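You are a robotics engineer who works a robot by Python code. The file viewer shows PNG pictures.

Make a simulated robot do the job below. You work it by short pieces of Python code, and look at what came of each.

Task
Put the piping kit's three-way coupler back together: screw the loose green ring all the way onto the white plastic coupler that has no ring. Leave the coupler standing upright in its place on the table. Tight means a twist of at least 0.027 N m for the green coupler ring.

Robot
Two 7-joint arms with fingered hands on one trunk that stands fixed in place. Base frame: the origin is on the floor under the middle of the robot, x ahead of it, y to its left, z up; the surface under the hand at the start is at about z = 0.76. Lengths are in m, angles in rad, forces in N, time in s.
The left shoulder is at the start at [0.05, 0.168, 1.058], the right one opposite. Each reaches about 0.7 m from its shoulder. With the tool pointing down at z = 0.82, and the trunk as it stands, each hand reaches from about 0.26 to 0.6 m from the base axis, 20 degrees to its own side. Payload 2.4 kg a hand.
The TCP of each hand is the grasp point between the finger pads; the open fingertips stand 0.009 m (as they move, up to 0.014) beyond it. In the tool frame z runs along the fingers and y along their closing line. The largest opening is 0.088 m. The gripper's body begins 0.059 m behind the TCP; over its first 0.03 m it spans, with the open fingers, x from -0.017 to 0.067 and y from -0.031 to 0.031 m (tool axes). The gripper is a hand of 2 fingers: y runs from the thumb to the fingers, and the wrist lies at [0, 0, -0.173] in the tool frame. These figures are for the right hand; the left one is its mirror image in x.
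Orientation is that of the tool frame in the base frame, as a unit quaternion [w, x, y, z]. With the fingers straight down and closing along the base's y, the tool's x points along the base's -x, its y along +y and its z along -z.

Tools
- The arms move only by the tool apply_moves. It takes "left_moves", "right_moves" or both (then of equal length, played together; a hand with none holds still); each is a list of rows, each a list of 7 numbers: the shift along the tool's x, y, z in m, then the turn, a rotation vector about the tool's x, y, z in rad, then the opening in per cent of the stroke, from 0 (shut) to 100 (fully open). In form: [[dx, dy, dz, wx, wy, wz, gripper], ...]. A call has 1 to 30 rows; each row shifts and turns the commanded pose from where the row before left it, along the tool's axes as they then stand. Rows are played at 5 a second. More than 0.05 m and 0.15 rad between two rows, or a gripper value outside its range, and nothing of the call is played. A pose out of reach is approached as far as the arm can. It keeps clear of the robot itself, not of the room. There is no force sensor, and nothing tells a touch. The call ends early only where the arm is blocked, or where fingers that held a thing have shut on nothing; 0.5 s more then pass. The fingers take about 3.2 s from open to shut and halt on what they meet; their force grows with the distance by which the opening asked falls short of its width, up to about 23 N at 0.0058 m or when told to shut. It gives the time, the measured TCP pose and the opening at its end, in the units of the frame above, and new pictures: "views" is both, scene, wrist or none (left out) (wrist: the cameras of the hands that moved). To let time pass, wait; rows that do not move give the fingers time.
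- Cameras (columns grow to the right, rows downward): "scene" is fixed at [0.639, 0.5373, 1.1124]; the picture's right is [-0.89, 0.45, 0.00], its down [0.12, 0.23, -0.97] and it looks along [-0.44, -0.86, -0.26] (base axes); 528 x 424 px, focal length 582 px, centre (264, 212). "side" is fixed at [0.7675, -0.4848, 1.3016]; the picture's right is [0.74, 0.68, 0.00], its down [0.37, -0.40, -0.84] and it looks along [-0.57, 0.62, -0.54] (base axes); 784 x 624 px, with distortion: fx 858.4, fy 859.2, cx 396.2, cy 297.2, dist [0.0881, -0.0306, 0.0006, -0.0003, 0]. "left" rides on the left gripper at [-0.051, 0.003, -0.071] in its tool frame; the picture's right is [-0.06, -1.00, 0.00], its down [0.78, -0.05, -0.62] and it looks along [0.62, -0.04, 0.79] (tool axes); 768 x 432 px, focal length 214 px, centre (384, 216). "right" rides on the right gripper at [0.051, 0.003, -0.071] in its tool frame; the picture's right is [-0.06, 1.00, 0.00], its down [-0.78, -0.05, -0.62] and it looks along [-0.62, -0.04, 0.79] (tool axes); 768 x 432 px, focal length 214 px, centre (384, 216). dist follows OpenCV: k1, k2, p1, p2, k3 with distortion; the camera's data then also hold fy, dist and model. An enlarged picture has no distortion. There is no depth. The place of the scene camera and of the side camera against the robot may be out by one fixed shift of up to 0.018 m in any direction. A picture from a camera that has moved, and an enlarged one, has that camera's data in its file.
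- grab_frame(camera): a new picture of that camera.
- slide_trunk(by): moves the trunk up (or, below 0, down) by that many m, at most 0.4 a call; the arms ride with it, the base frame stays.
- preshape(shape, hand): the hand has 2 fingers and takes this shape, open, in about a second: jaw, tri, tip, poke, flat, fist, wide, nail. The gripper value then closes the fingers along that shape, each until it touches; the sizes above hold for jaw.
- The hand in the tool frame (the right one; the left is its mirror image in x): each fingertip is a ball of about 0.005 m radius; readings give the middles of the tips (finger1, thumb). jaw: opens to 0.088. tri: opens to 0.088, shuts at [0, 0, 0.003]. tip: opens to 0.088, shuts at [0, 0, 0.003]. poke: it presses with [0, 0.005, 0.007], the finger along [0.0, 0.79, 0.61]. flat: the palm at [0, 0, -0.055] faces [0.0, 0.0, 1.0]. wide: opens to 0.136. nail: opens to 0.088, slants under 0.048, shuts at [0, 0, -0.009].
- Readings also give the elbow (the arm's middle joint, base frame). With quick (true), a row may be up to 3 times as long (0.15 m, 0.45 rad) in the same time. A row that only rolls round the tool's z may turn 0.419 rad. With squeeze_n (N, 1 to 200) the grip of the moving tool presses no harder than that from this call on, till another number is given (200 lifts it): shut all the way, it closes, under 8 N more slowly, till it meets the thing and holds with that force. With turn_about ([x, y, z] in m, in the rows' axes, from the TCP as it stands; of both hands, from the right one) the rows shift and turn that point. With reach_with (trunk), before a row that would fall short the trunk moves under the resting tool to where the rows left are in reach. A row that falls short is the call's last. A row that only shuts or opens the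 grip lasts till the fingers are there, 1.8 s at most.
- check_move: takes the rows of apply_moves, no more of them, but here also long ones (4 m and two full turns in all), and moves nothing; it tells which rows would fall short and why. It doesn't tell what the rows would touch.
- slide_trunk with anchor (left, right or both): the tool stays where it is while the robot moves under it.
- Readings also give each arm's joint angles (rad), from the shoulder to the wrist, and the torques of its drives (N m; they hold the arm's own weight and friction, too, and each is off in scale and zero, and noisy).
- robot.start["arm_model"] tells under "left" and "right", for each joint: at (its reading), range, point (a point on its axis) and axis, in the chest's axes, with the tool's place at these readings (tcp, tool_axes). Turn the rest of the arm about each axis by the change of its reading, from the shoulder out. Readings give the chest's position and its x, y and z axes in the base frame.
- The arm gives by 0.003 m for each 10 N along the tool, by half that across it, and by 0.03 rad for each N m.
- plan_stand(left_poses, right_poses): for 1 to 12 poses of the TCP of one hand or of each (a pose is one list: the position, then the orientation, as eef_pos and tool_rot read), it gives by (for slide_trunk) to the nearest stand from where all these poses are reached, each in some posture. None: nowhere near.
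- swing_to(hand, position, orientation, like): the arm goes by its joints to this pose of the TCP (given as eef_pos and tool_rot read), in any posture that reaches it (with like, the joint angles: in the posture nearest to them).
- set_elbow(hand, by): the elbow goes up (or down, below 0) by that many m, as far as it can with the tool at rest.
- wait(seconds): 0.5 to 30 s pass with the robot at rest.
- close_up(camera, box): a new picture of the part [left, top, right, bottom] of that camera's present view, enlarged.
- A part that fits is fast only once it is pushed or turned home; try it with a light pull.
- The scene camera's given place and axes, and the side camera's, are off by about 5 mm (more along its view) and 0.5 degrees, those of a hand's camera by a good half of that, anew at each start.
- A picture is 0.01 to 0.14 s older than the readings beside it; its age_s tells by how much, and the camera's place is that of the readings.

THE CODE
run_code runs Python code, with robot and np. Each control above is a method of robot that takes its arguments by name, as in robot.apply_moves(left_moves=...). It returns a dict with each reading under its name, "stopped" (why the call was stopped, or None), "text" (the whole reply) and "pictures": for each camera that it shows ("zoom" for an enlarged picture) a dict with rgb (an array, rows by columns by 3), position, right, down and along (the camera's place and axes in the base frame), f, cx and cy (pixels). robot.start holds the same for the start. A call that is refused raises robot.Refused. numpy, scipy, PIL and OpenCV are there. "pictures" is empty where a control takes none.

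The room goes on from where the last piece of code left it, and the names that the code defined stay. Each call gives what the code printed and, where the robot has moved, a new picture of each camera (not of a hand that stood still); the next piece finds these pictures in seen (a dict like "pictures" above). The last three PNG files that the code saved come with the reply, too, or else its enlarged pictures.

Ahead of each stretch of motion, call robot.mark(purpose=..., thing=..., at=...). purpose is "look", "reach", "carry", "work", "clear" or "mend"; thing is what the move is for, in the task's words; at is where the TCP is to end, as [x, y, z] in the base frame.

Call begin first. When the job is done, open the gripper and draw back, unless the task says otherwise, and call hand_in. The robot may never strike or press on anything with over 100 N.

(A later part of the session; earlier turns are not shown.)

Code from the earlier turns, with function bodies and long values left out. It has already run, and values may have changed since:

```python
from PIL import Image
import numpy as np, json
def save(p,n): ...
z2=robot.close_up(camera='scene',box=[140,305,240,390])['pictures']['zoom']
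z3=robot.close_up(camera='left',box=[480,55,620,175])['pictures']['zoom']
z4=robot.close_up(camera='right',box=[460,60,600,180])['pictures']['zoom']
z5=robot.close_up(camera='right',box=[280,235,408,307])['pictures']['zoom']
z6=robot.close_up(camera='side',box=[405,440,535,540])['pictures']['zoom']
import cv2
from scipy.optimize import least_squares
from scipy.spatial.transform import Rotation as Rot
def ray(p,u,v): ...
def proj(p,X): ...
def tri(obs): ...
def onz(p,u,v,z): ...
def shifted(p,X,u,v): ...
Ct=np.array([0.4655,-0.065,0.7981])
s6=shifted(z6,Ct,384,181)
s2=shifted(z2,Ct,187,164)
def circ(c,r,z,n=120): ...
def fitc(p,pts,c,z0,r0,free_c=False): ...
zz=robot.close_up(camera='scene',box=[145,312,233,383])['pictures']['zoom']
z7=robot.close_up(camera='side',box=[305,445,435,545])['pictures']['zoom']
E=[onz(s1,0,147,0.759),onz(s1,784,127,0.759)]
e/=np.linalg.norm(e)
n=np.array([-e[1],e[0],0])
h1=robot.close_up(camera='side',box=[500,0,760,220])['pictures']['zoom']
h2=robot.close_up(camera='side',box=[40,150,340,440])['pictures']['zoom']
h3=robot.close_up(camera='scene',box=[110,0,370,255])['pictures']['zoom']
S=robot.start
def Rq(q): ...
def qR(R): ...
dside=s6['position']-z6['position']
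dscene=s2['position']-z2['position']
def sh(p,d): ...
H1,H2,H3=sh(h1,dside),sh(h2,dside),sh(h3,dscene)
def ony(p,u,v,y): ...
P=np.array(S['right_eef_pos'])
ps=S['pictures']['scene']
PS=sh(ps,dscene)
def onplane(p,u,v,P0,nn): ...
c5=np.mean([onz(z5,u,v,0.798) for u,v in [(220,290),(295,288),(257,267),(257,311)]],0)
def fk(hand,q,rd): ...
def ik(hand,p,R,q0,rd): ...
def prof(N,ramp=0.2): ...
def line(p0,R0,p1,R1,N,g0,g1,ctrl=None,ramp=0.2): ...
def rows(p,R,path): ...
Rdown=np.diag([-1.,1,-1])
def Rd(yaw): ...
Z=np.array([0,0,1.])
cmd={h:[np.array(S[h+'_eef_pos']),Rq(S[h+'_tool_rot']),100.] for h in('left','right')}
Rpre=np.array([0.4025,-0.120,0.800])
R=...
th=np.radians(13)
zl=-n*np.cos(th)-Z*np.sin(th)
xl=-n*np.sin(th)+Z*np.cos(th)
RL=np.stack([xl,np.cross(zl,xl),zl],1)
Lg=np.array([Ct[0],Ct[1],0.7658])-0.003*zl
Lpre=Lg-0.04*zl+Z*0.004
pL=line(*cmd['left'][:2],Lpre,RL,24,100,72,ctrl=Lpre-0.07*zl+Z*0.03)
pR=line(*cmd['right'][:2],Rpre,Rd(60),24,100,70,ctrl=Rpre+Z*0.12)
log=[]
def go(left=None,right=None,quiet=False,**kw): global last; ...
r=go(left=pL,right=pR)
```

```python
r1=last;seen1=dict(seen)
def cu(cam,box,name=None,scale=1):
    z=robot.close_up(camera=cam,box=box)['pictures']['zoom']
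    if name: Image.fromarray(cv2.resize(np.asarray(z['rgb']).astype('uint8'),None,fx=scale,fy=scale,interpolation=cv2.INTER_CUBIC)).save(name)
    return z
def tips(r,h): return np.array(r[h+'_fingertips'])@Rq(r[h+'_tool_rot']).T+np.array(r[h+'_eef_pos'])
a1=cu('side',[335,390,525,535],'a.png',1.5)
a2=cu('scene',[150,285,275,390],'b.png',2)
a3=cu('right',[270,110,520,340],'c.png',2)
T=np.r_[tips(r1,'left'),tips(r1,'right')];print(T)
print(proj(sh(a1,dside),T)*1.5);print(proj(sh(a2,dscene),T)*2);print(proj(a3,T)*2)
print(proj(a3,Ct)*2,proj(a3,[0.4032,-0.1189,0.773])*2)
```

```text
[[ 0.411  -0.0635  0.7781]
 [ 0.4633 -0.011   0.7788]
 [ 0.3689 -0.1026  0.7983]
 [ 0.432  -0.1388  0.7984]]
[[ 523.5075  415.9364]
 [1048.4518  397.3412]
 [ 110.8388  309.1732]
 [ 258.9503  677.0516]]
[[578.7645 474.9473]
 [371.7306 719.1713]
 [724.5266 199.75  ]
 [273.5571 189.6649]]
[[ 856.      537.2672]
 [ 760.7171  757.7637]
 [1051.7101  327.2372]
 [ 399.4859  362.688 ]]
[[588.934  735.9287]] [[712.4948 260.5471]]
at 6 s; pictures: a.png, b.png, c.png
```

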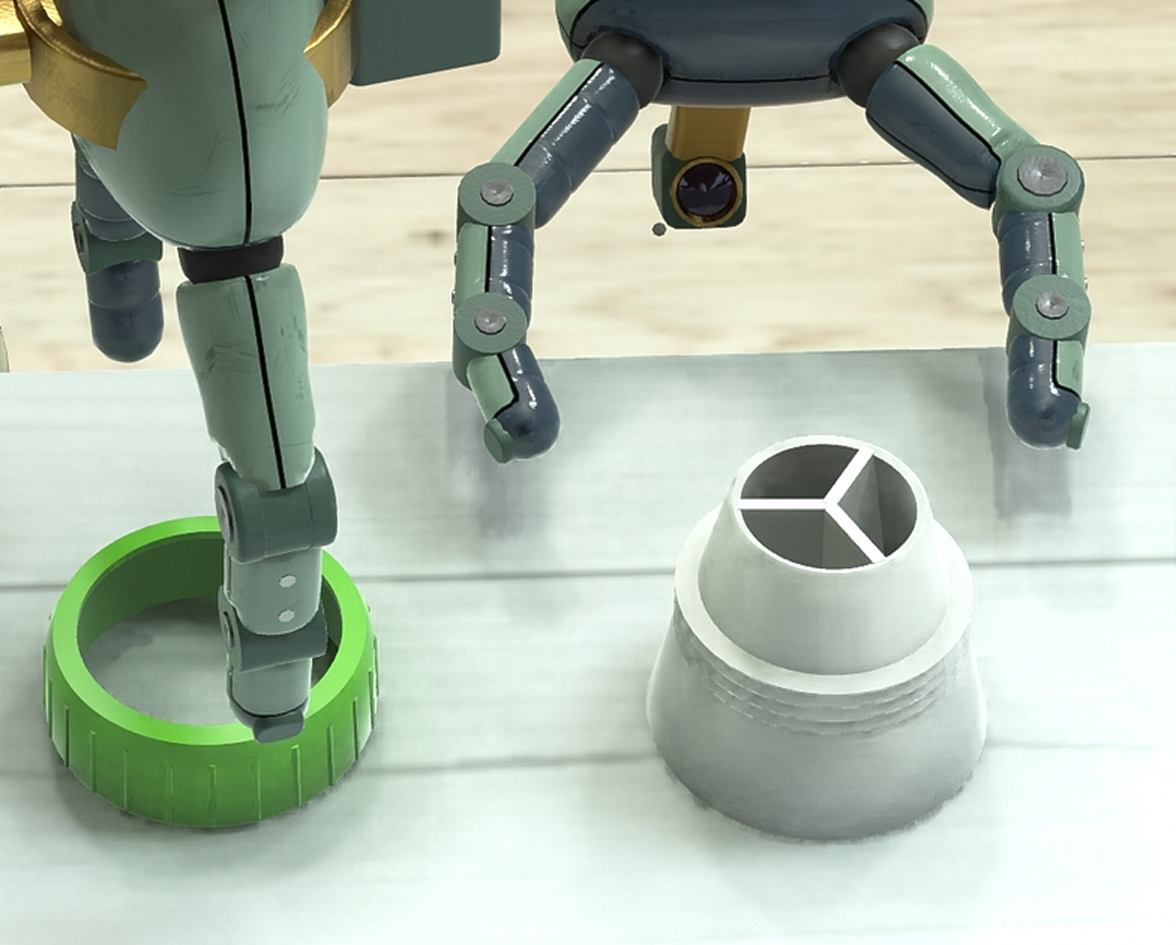

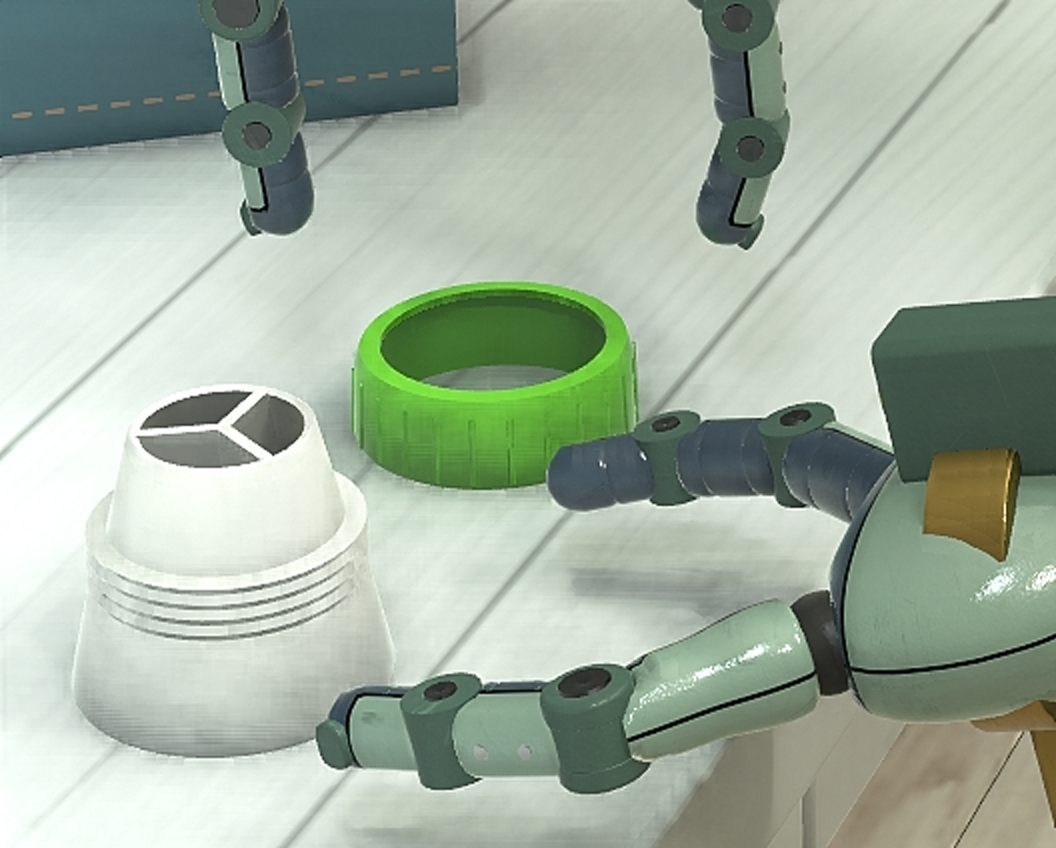

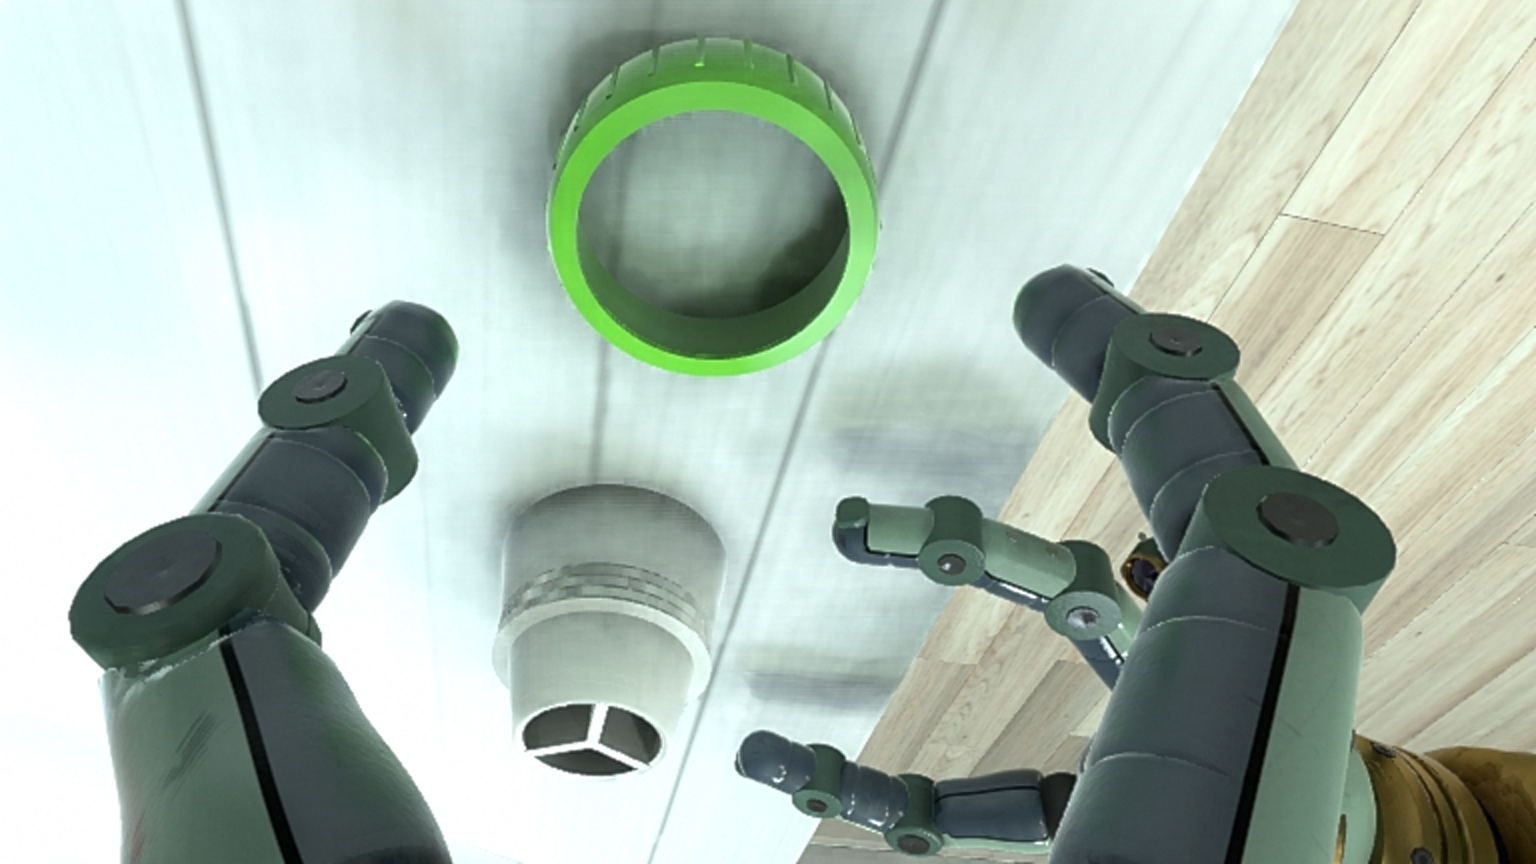

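```python
def tri2(A,sa,ua,B,sb,ub):
    X,res=tri([(sh(A,dside),ua[0]/sa,ua[1]/sa),(sh(B,dscene),ub[0]/sb,ub[1]/sb)]);return X,np.linalg.norm(res[0])
pts=dict(Lf=((523,423),(580,478)),Lt=((1043,412),(367,725)),Rf=((126,327),(728,214)),Rt=((267,695),(281,204)),C=((829,504),(224,427)),ring=((210,628),(494,343)))
X={}
for k,(ua,ub) in pts.items():
    X[k],rs=tri2(a1,1.5,ua,a2,2,ub);print(k,X[k],round(rs,4))
for h,a,b in(('left','Lf','Lt'),('right','Rf','Rt')):
    m=(X[a]+X[b])/2;print(h,'mid seen',m,'minus cmd',m-(cmd[h][0]+cmd[h][1]@[0,0,0.003]),'dist',np.linalg.norm(X[a]-X[b]))
print('right cam: ring',onz(a3,713/2,238/2,0.773),'coupler',onz(a3,594/2,743/2,0.7981))
print(fitc(a3,[(577/2,232/2),(713/2,110/2),(849/2,232/2),(713/2,359/2)],[.403,-.119],.773,.018))
P=np.array([onz(a3,u/2,v/2,0.774) for u,v in [(577,232),(713,110),(849,232),(713,359)]]);print(P,(P[1]+P[3])/2,np.linalg.norm(P[1]-P[3])/2)
pl=seen1['left']
for uv in [(0,164),(384,187),(767,210)]:
    for z in(0.759,0.7605):
        Xe=onz(pl,*uv,z);print('edge',z,(Xe-Ct)@n)
print('left cam coupler',proj(pl,Ct),(pl['position']-Ct)@n)
a4=cu('left',[280,150,490,260],'a.png',1.5)
print(proj(a4,Ct)*1.5,proj(a4,tips(r1,'left'))*1.5)
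```

```text
Lf [ 0.4109 -0.0637  0.7773] 0.0003
Lt [ 0.4635 -0.0124  0.7772] 0.0
Rf [ 0.3697 -0.1013  0.7958] 0.001
Rt [ 0.4318 -0.138   0.7956] 0.0009
C [ 0.4654 -0.0647  0.7981] 0.0002
ring [ 0.403  -0.119   0.7733] 0.0006
left mid seen [ 0.4372 -0.0381  0.7773] minus cmd [-0.0008 -0.0007 -0.0015] dist 0.07349918546045299
right mid seen [ 0.4008 -0.1196  0.7957] minus cmd [-0.0017  0.0004 -0.0013] dist 0.07215559791822561
right cam: ring [ 0.4012 -0.1217  0.773 ] coupler [ 0.4663 -0.0627  0.7981]
(array([0.7695, 0.0192]), np.float64(0.00012717817616241314))
[[ 0.4156 -0.1329  0.774 ]
 [ 0.3913 -0.1362  0.774 ]
 [ 0.3853 -0.1128  0.774 ]
 [ 0.4121 -0.1057  0.774 ]] [ 0.4017 -0.1209  0.774 ] 0.018457169534886183
edge 0.759 0.07929133330708026
edge 0.7605 0.07439189469232127
edge 0.759 0.08003375730082488
edge 0.7605 0.07521998299303644
edge 0.759 0.08089077427538834
edge 0.7605 0.07617588654158797
left cam coupler [[382.1638 208.957 ]] 0.12175313463499286
[[560.3786 345.6708]] [[  70.3521  281.5428]
 [1053.4713  344.24  ]]
at 6 s; pictures: a.png
```

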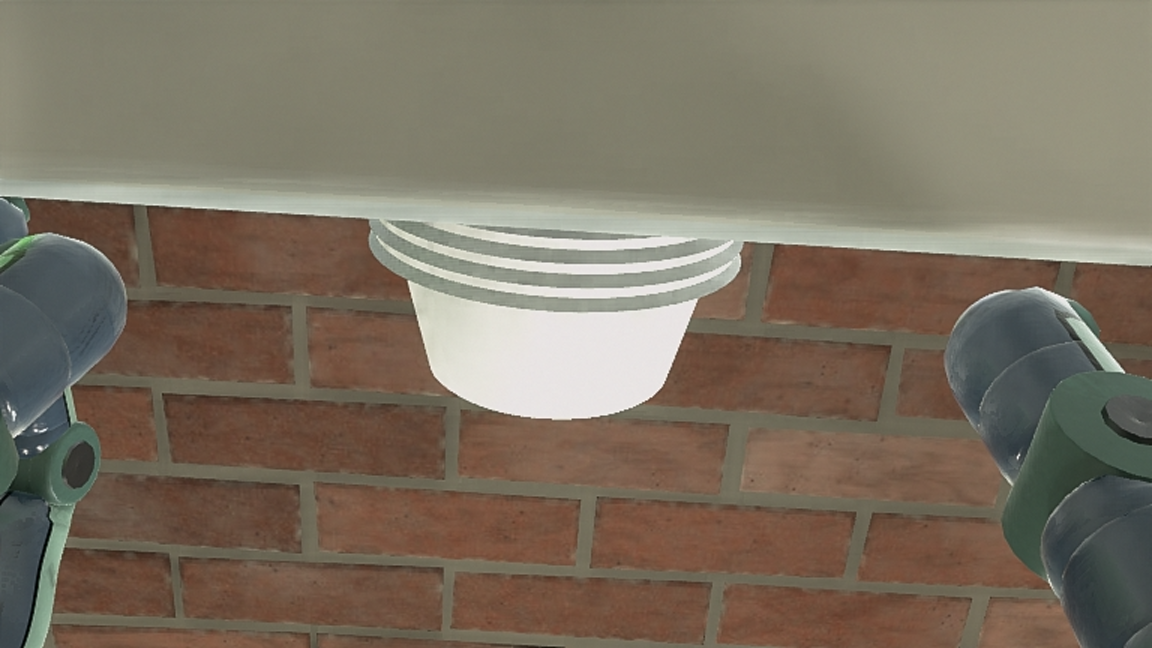

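```python
C0=np.array([0.4655,-0.0648,0.7981])
offL=np.array([-0.0008,-0.0007,-0.0015])
Lg=np.array([C0[0],C0[1],0.7657])-0.003*zl-offL
pL=line(*cmd['left'][:2],Lg,RL,8,72,62,ctrl=Lg-0.015*zl+Z*0.001,ramp=0.35)
print(robot.check_move(left_moves=rows(*cmd['left'][:2],pL))['text'])
robot.mark(purpose='reach',thing='white coupler',at=Lg.tolist())
r=go(left=pL)
a1=cu('side',[400,425,540,535],'a.png',1.5)
a2=cu('scene',[140,310,250,398],'b.png',2)
a3=cu('right',[280,215,500,340],'c.png',1.5)
T=tips(r,'left');print(T)
print(proj(sh(a1,dside),T)*1.5);print(proj(sh(a2,dscene),T)*2);print(proj(a3,T)*1.5)
```

```text
every row is in reach
left fingertips at the last pose, as now bent (base frame): [[0.439, -0.089, 0.767], [0.491, -0.037, 0.767]]
clock: 7.6
left_eef_pos: [0.4617, -0.0615, 0.7685]
left_tool_rot: [0.24, 0.722, -0.302, 0.574]
left_width: 0.054
left_shape: jaw
left_fingertips: [[-0.0002, 0.0325, 0.0025], [0.0001, -0.0323, 0.003]]
left_joint angles: [0.412, 0.25, -0.728, 1.621, -2.55, 0.337, 1.351]
left_joint torques: [7.15, -2.07, 1.55, 2.67, 0.07, -0.03, 0.05]
left_elbow: [0.1477, 0.2152, 0.8101]
right_eef_pos: [0.4007, -0.1216, 0.8018]
right_tool_rot: [-0.002, -0.498, 0.867, -0.002]
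right_width: 0.0638
right_shape: jaw
right_fingertips: [[-0.0003, 0.0368, 0.0034], [-0.0006, -0.0359, 0.0035]]
right_joint angles: [1.36, 0.731, -1.438, 1.834, 1.306, -1.55, -1.524]
right_joint torques: [7.59, 0.78, 4.28, 0.53, 0.0, 0.0, 0.04]
right_elbow: [0.256, -0.3292, 0.9901]
left joints allow a turn about the tool's z of: [4.712, -1.571]
trunk travel left (down, up): [-0.289, 0.561]
chest position: [0.0334, -0.0003, 1.0602]
chest axes: [[0.9922, 0.0001, -0.1247], [0.0, 1.0, 0.0006], [0.1247, -0.0006, 0.9922]]
left err [-0.0025  0.0005  0.0006] [ 0.0005  0.0003 -0.0035]
[[ 0.4402 -0.086   0.7677]
 [ 0.4868 -0.0409  0.7679]]
[[233.728  580.0878]
 [880.8043 566.797 ]]
[[477.6944 374.8989]
 [234.7002 627.4691]]
[[435.4768 124.5218]
 [375.9316 401.4849]]
at 8 s; pictures: scene, left, side, a.png, b.png, c.png
```

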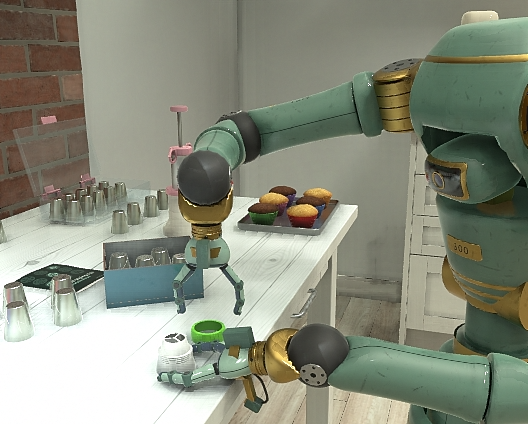

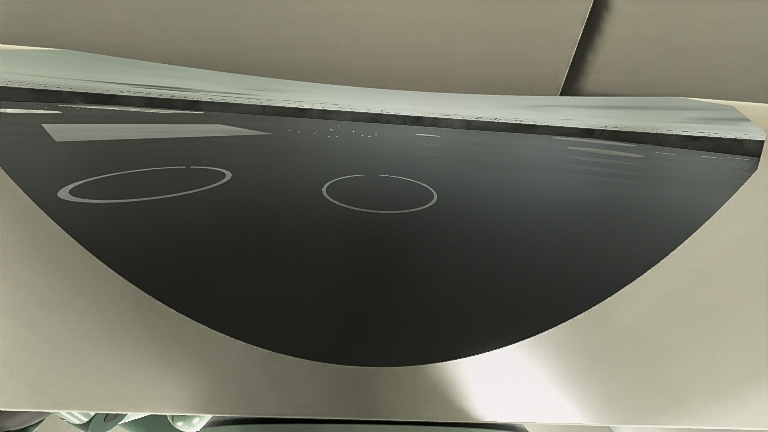

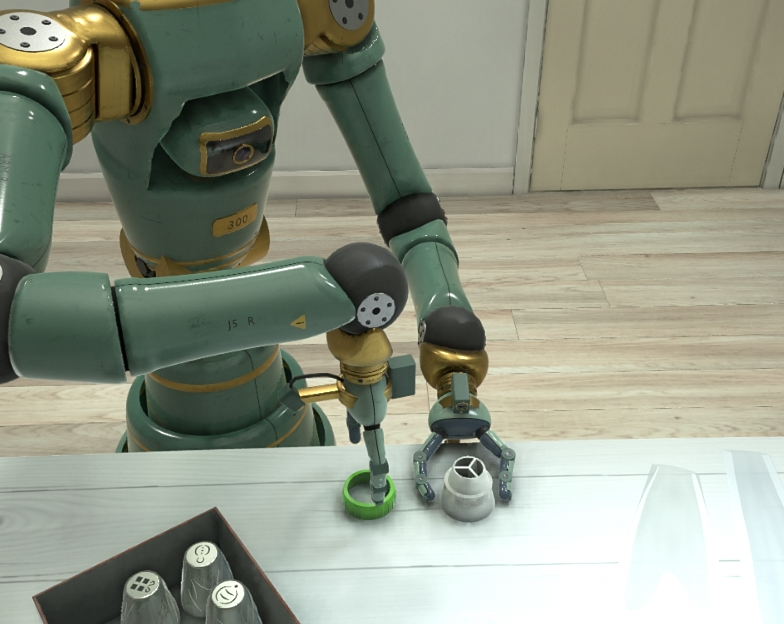

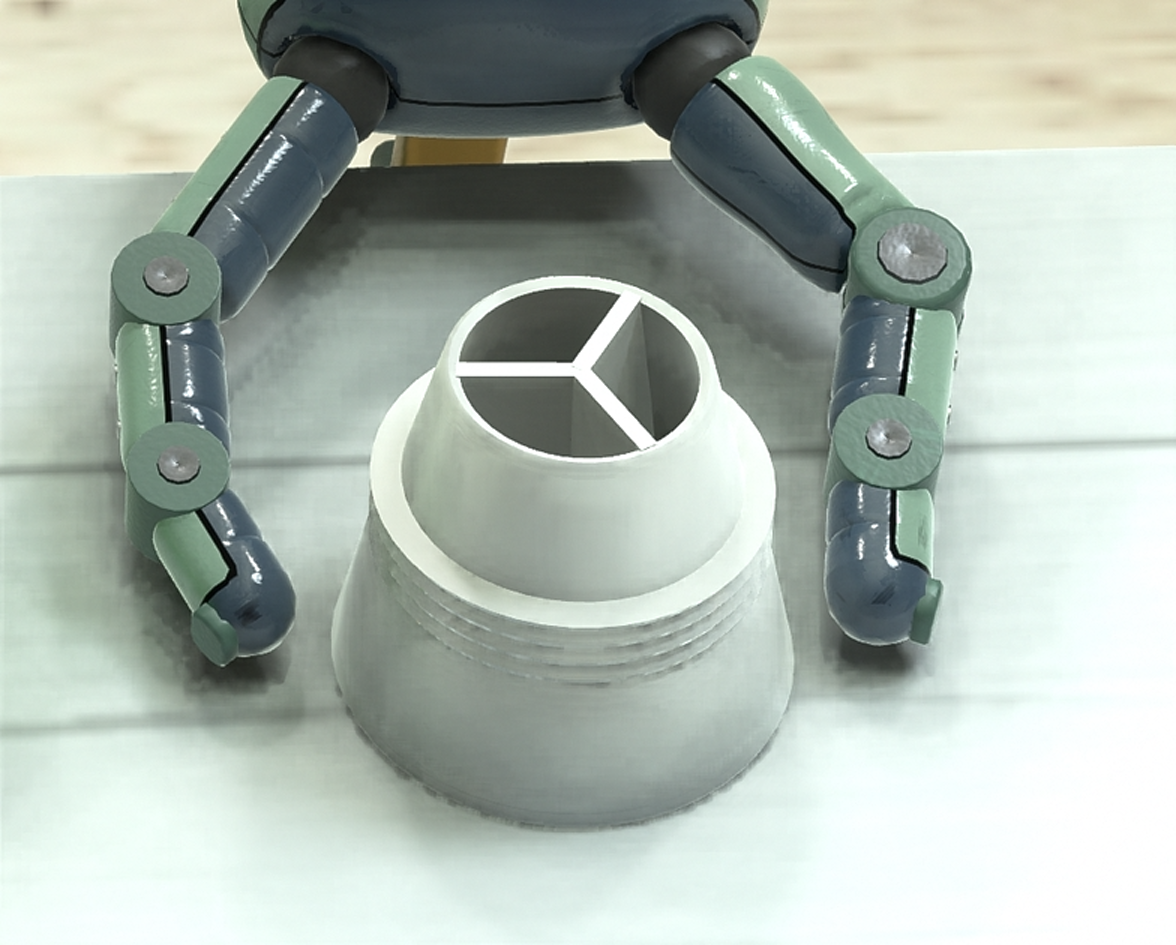

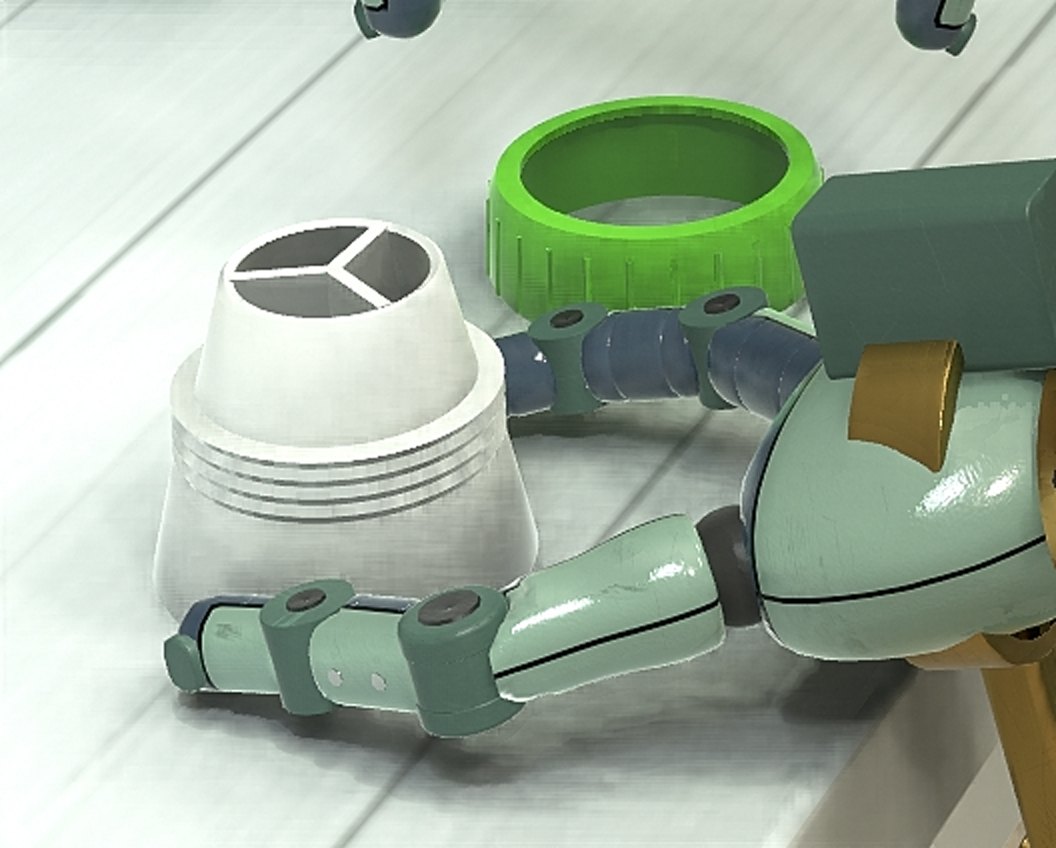

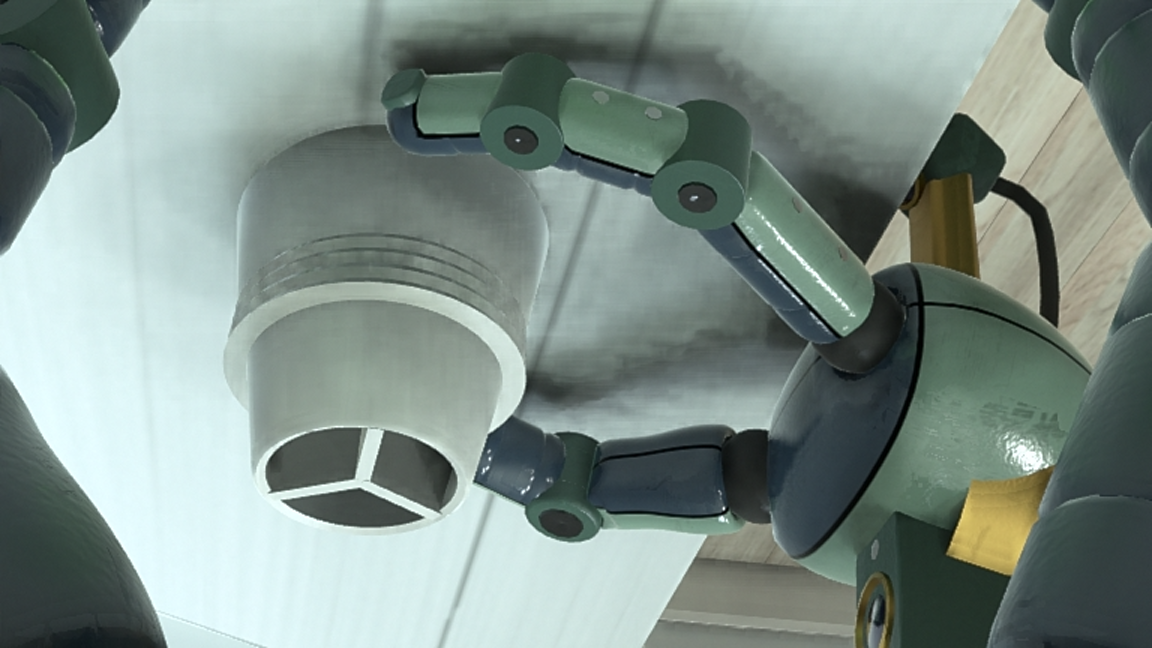

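```python
Xt,rs=tri2(a1,1.5,(878,594),a2,2,(226,642));print(Xt,rs,'n',(Xt-C0)@n,'e',(Xt-C0)@e)
Xf=onz(sh(a1,dside),244/1.5,606/1.5,Xt[2]);print(Xf,'n',(Xf-C0)@n,'e',(Xf-C0)@e)
for nm,ua,ub in [('kn thumb',(888,438),(306,599)),('kn finger',(179,464),(567,318)),('kn2 thumb',(913,252),(448,606)),('kn2 finger',(166,275),(722,302))]:
    Xk,rs=tri2(a1,1.5,ua,a2,2,ub);print(nm,Xk,round(rs,4),'n',(Xk-C0)@n,'e',(Xk-C0)@e,'r',np.linalg.norm((Xk-C0)[:2]))
b1=cu('scene',[210,355,298,424],'a.png',2)
b2=cu('right',[400,215,528,287],'b.png',1.5)
print((seen['left']['position']-C0)@n)
pl=seen['left']
for uv in [(384,417)]:
    o,d=ray(pl,*uv);print(o,d,d@n)
o1,d1=ray(seen1['left'],384,187)
A=np.array([[d@n,-d1@n],[d[2],-d1[2]]]);t=np.linalg.solve(A,[(o1-o)@n,(o1-o)[2]]);Xe=o+d*t[0];print('edge',(Xe-C0)@n,Xe[2])
```

```text
[ 0.4875 -0.0421  0.7656] 0.0 n 0.0005854100917670055 e 0.031644810981428004
[ 0.442  -0.0863  0.7656] n 0.0013155207819931002 e -0.031868253554941973
kn thumb [ 0.4806 -0.0319  0.7749] 0.0002 n 0.012716872234012293 e 0.03389254162851099 r 0.036199768196171406
kn finger [ 0.4295 -0.0826  0.7745] 0.0004 n 0.012744387314212792 e -0.038055723294199734 r 0.04013299743925644
kn2 thumb [ 0.4696 -0.0136  0.7806] 0.0001 n 0.03344192294231622 e 0.039045796258062766 r 0.05140949732788645
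kn2 finger [ 0.4143 -0.0675  0.7801] 0.0005 n 0.034174709943831816 e -0.038196050205036976 r 0.05125279554337249
0.08434905779837487
[ 0.4041 -0.0069  0.7341] [ 0.3015 -0.2203  0.9277] -0.3687664264293816
edge 0.07368154303905337 0.7609351714488823
at 8 s; pictures: a.png, b.png
```

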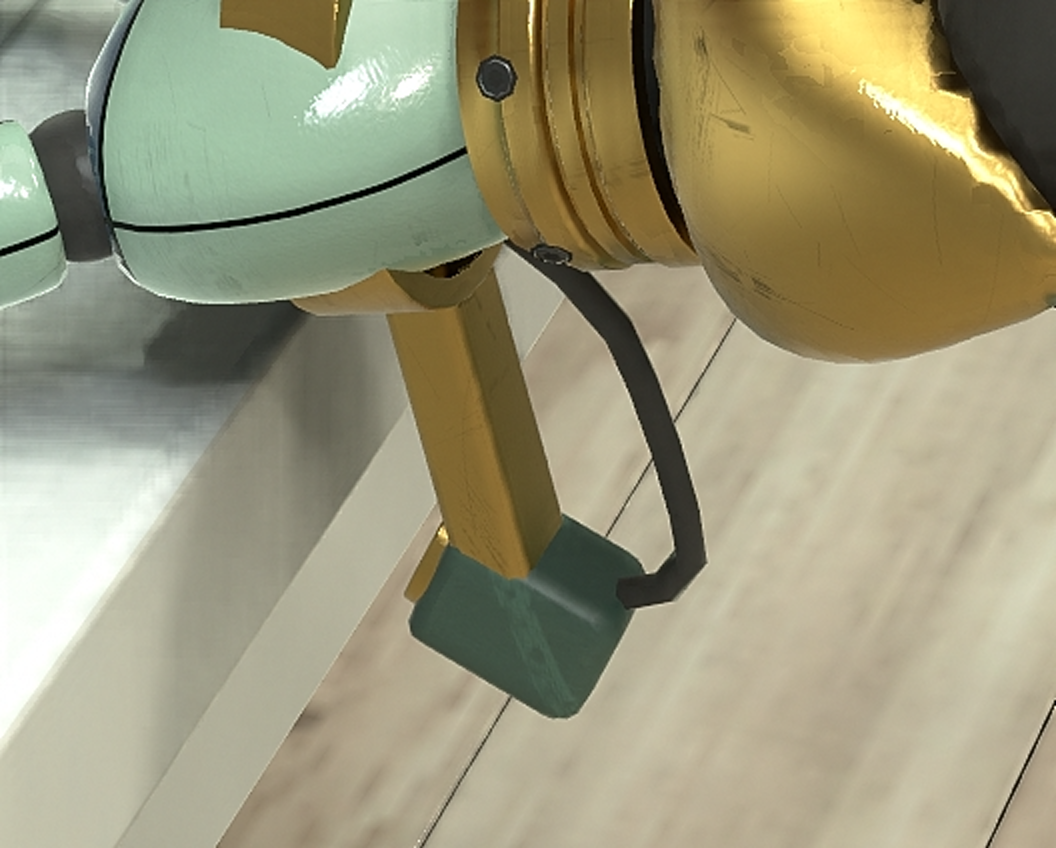

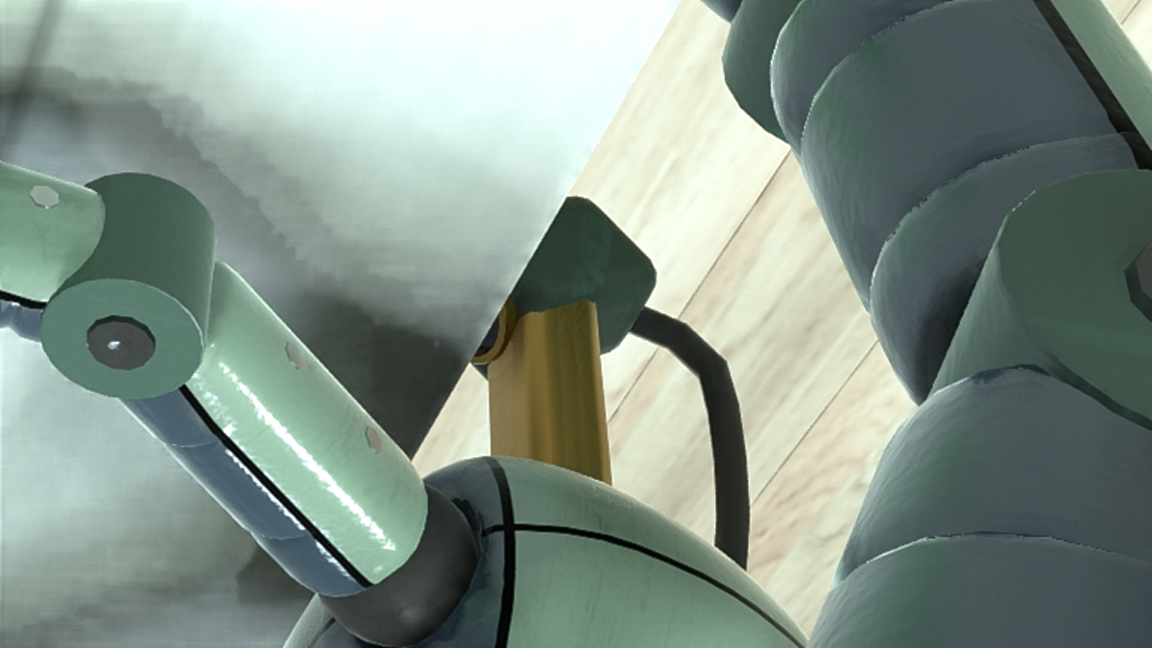

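```python
Rg=np.array([0.4043,-0.1193,0.7713])
Lg2=Lg-0.001*n
pR=line(*cmd['right'][:2],Rg,Rd(60),8,70,62,ramp=0.35)
pL=[(Lg2,RL,g) for g in (58,0,0,0,0,0,0,0)]
print(robot.check_move(left_moves=rows(*cmd['left'][:2],pL),right_moves=rows(*cmd['right'][:2],pR))['text'])
robot.mark(purpose='reach',thing='green ring',at=Rg.tolist())
r=go(left=pL,right=pR,squeeze_n=10)
a1=cu('side',[335,415,525,560],'a.png',1.5)
a2=cu('scene',[145,290,270,395],'b.png',2)
a3=cu('right',[270,120,520,330],'c.png',2)
T=np.r_[tips(r,'left'),tips(r,'right')];print(T)
print(proj(sh(a1,dside),T)*1.5);print(proj(sh(a2,dscene),T)*2);print(proj(a3,T)*2)
```

```text
every row is in reach
left fingertips at the last pose, as now bent (base frame): [[0.442, -0.087, 0.767], [0.489, -0.04, 0.767]]
right fingertips at the last pose, as now bent (base frame): [[0.37, -0.101, 0.769], [0.434, -0.137, 0.77]]
clock: 9.5
left_eef_pos: [0.4641, -0.0615, 0.7677]
left_tool_rot: [0.24, 0.723, -0.302, 0.574]
left_width: 0.0363
left_shape: jaw
left_fingertips: [[0.0008, 0.0204, 0.003], [-0.0002, -0.0261, 0.0026]]
left_joint angles: [0.417, 0.248, -0.728, 1.616, -2.546, 0.337, 1.351]
left_joint torques: [6.22, -0.75, 1.28, 2.28, 0.06, 0.2, 0.02]
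left_elbow: [0.1489, 0.2172, 0.806]
right_eef_pos: [0.4005, -0.1193, 0.7732]
right_tool_rot: [-0.002, -0.498, 0.867, -0.002]
right_width: 0.0541
right_shape: jaw
right_fingertips: [[0.0004, 0.0321, 0.0041], [-0.0004, -0.0328, 0.0048]]
right_joint angles: [1.33, 0.714, -1.496, 1.787, 1.264, -1.475, -1.536]
right_joint torques: [7.08, 0.58, 3.89, 0.55, -0.06, 0.1, 0.07]
right_elbow: [0.2597, -0.3262, 0.9816]
left joints allow a turn about the tool's z of: [4.712, -1.571]
right joints allow a turn about the tool's z of: [4.887, -1.396]
trunk travel left (down, up): [-0.289, 0.561]
chest position: [0.0334, -0.0002, 1.0601]
chest axes: [[0.9922, 0.0001, -0.1247], [0.0, 1.0, 0.0005], [0.1247, -0.0005, 0.9922]]
left err [-0.0008  0.0012 -0.0002] [ 0.001   0.0015 -0.0029]
right err [-0.0038  0.      0.0019] [-0.0055  0.0015 -0.0044]
[[ 0.4518 -0.078   0.7678]
 [ 0.4844 -0.0449  0.7669]
 [ 0.3726 -0.1035  0.7691]
 [ 0.429  -0.1355  0.7684]]
[[ 677.8261  516.3664]
 [1018.7083  509.1544]
 [ 130.4254  327.6571]
 [ 263.1149  663.1026]]
[[330.1921 515.2615]
 [188.0332 677.014 ]
 [744.2065 328.7634]
 [344.7921 324.2324]]
[[ 586.333   674.7177]
 [ 561.8915  822.4124]
 [1047.4719  294.6208]
 [ 403.0553  330.0429]]
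at 9 s; pictures: scene, right, left, side, a.png, b.png, c.png
```

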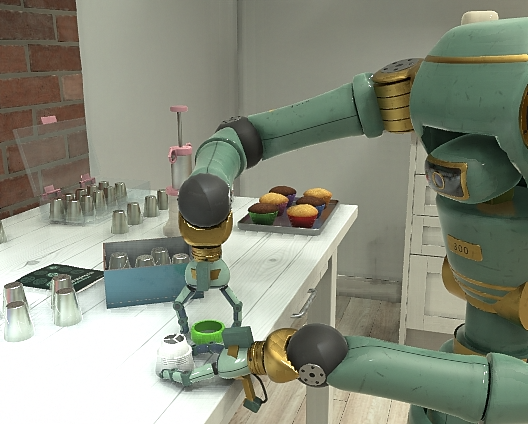

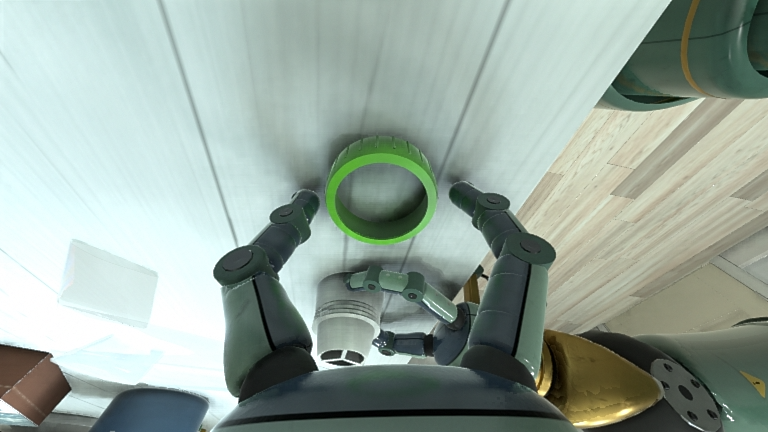

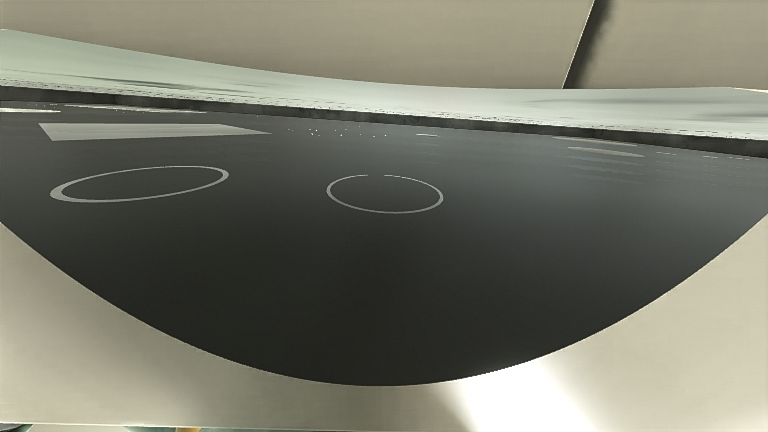

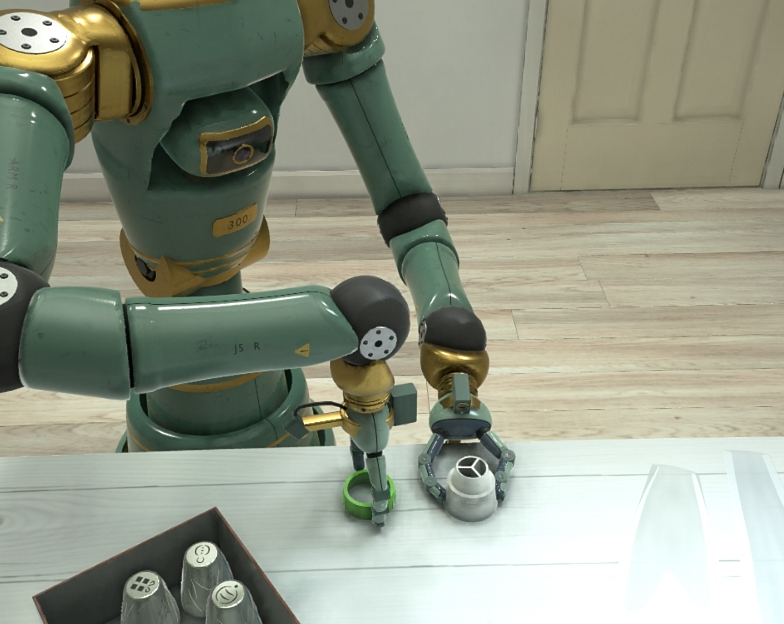

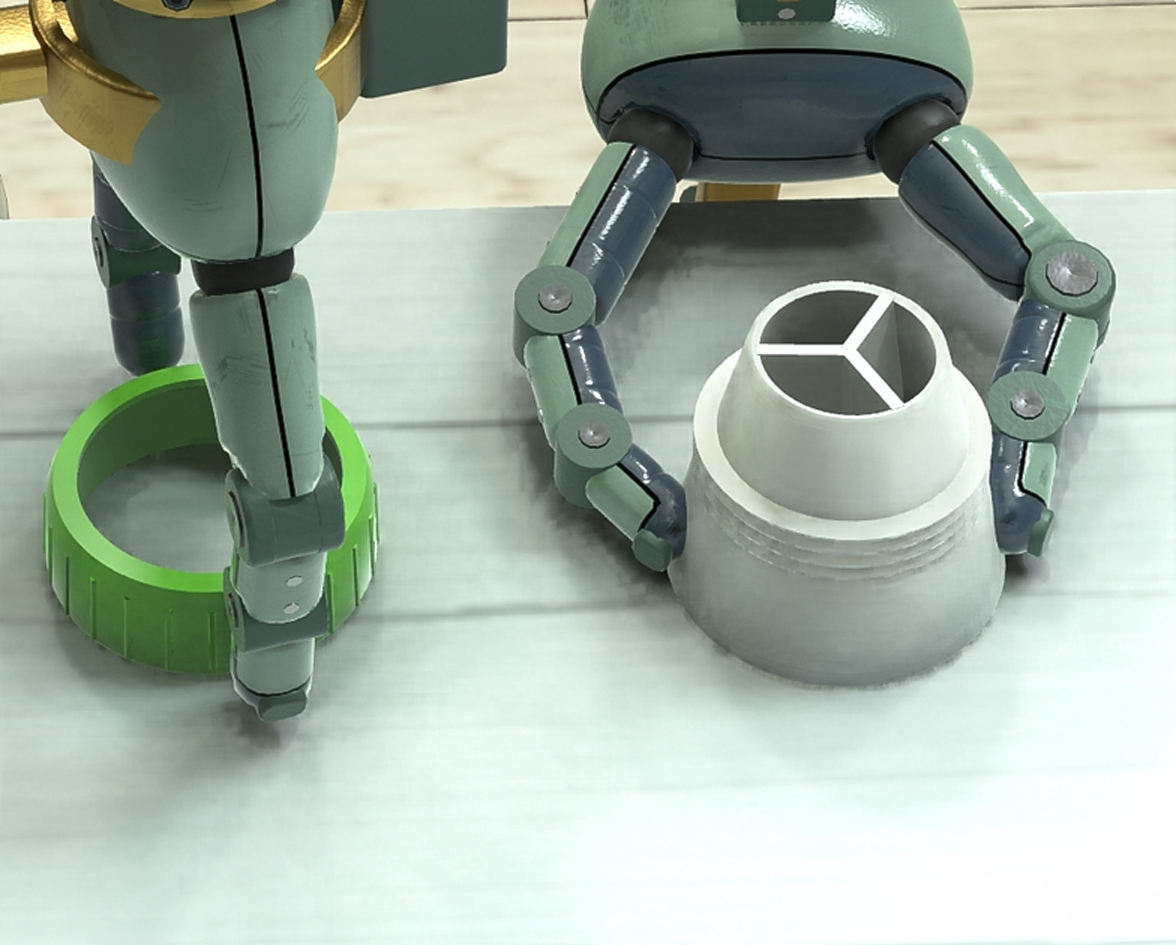

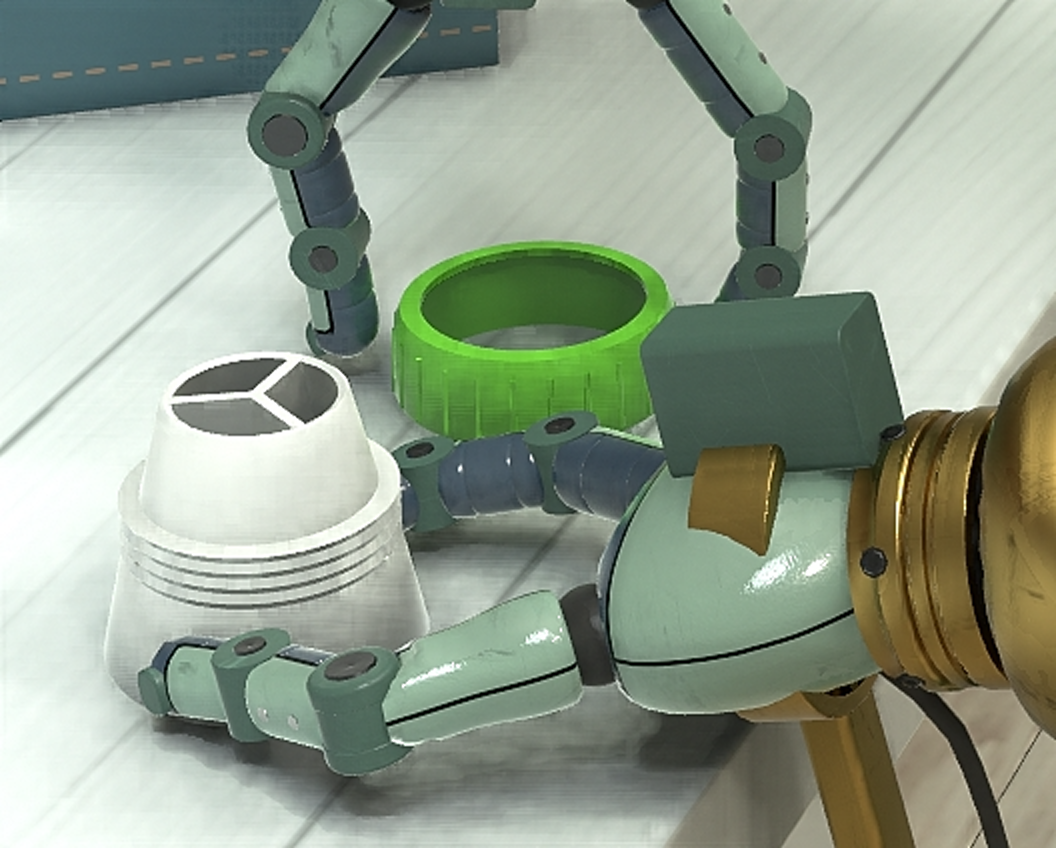

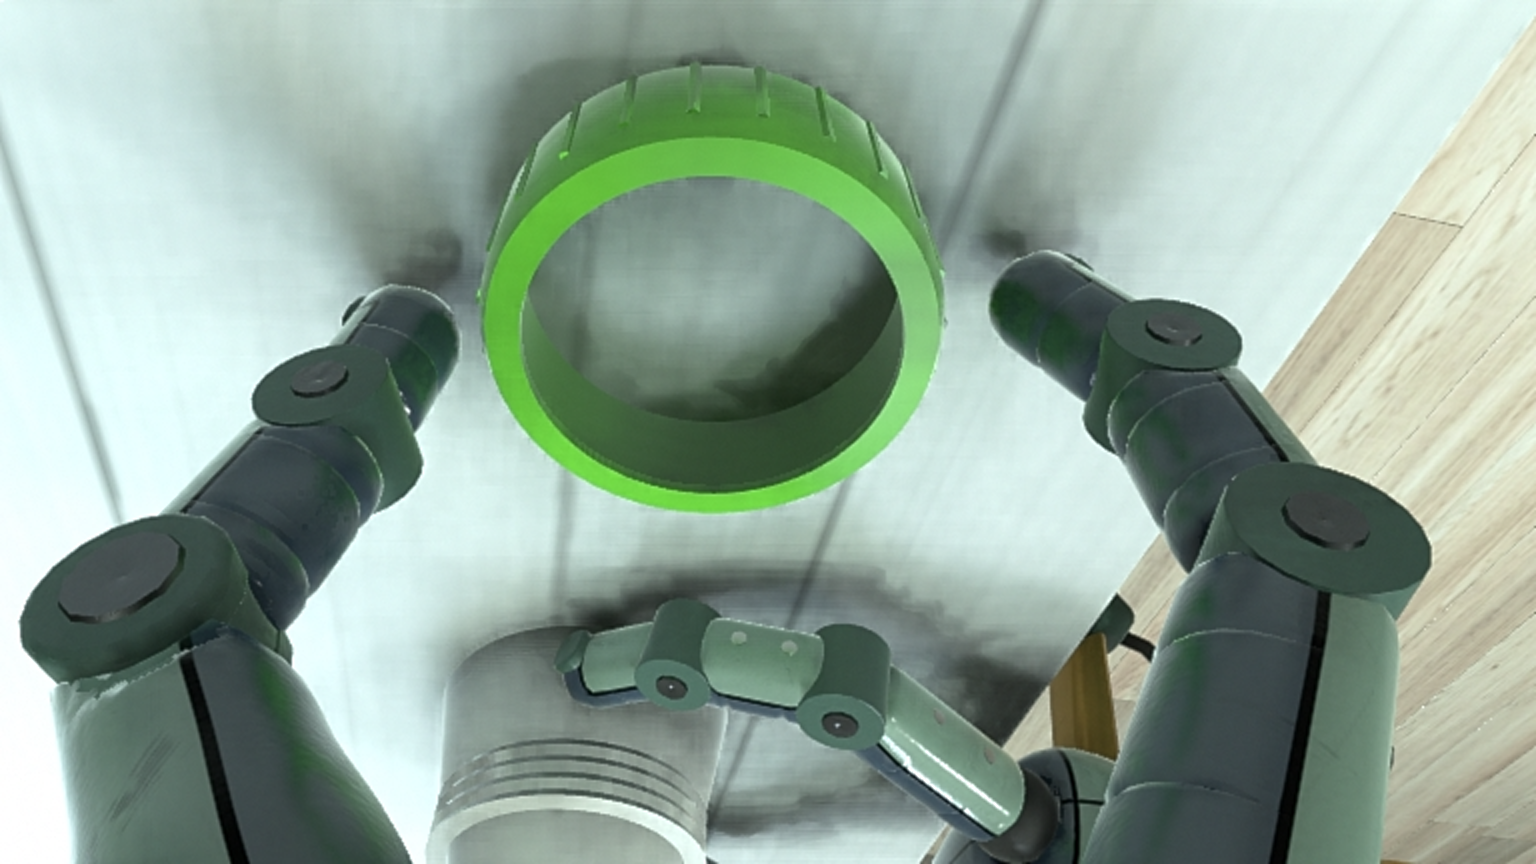

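```python
C1,rs=tri2(a1,1.5,(847,349),a2,2,(254,394));print('coupler top',C1,rs,(C1-C0)@e,(C1-C0)@n)
print('base',fitc(sh(a1,dside),[(u/1.5,v/1.5) for u,v in [(668,575),(835,686),(1004,570),(720,650),(950,652)]],C1,.759,.0233,True))
from scipy.ndimage import map_coordinates,gaussian_filter
def toolcam(p,r,h='right'):
    P=np.array(r[h+'_eef_pos']);R=Rq(r[h+'_tool_rot']);q=dict(p)
    q['position']=R.T@(p['position']-P)
    for k in('right','down','along'):q[k]=R.T@p[k]
    return q
def edgepts(p,P3,ch,half=6,sign=0):
    uv=proj(p,P3);tg=np.gradient(uv,axis=0);tg/=np.linalg.norm(tg,axis=1)[:,None];nr=np.stack([tg[:,1],-tg[:,0]],1)
    if np.mean(np.sum(nr*(uv-uv.mean(0)),1))<0:nr=-nr
    s=np.arange(-half,half+.01,.25);out=[];w=[]
    for a,b in zip(uv,nr):
        q=a+s[:,None]*b;v=map_coordinates(ch,[q[:,1]-.5,q[:,0]-.5],order=1,mode='nearest');g=np.gradient(v)
        g=np.abs(g) if sign==0 else sign*g
        i=np.argmax(g);out.append(q[i]);w.append(g[i])
    return np.array(out),np.array(w)
def ringfit(p,c0,zfree=True,rads=((0.018,1),(0.0213,-1)),name=None):
    im=np.asarray(p['rgb']).astype(float);ch=gaussian_filter(im[...,1]-im[...,2],0.8);c=np.array(c0,float)
    for half in(14,7,4):
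        obs=[]
        for rad,sg in rads:
            q,w=edgepts(p,circ(c,rad,c[2],90),ch,half,sg);obs+=[(u,v,rad) for (u,v),ww in zip(q,w) if ww>2.5]
        def f(x):
            z=x[2] if zfree else c0[2]
            return [np.linalg.norm(onz(p,u,v,z)[:2]-x[:2])-rad for u,v,rad in obs]
        s=least_squares(f,c,loss='cauchy',f_scale=0.0002);c=s.x
    if name:
        o=im.astype('uint8').copy()
        for u,v,_ in obs: cv2.circle(o,(int(u),int(v)),1,(255,0,0),-1)
        Image.fromarray(o).save(name)
    return c,len(obs),np.median(np.abs(s.fun))
tc=toolcam(a3,r);print({k:tc[k] for k in('position','right','down','along')})
print('ring in tool',ringfit(tc,[0,-0.001,-0.002],name='a.png'))
print('tips in tool',onz(tc,405/2,338/2,0.004),onz(tc,1043/2,302/2,0.004))
print(ringfit(sh(z7,dside),[0.403,-0.119,0.773],False),ringfit(sh(zz,dscene),[0.403,-0.119,0.773],False))
print('thumb',tri2(a1,1.5,(273,672),a2,2,(347,327)));print('finger',onz(sh(a1,dside),148/1.5,340/1.5,0.7665))
```

```text
coupler top [ 0.4673 -0.0631  0.7983] 0.0001 0.002501736282713472 -5.121942209282186e-05
base (array([ 1.2979,  0.    ,  0.7725, -0.4856]), np.float64(4.007951637868656e-09))
{'position': array([ 0.0481,  0.0029, -0.07  ]), 'right': array([-0.0595,  0.9982, -0.0003]), 'down': array([-0.7839, -0.0469, -0.619 ]), 'along': array([-0.618 , -0.0366,  0.7854])}
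ring in tool (array([-0.0002, -0.001 , -0.0025]), 160, np.float64(7.807643231503257e-05))
tips in tool [-0.0009 -0.0325  0.004 ] [-0.0004  0.0318  0.004 ]
(array([ 0.4033, -0.119 ,  0.773 ]), 141, np.float64(7.601661988623776e-05)) (array([ 0.4018, -0.1213,  0.773 ]), 168, np.float64(0.0002947805563654586))
thumb (array([ 0.4296, -0.1349,  0.7677]), np.float64(0.0008602325267042627))
finger [ 0.3742 -0.1016  0.7665]
at 9 s; pictures: a.png
```

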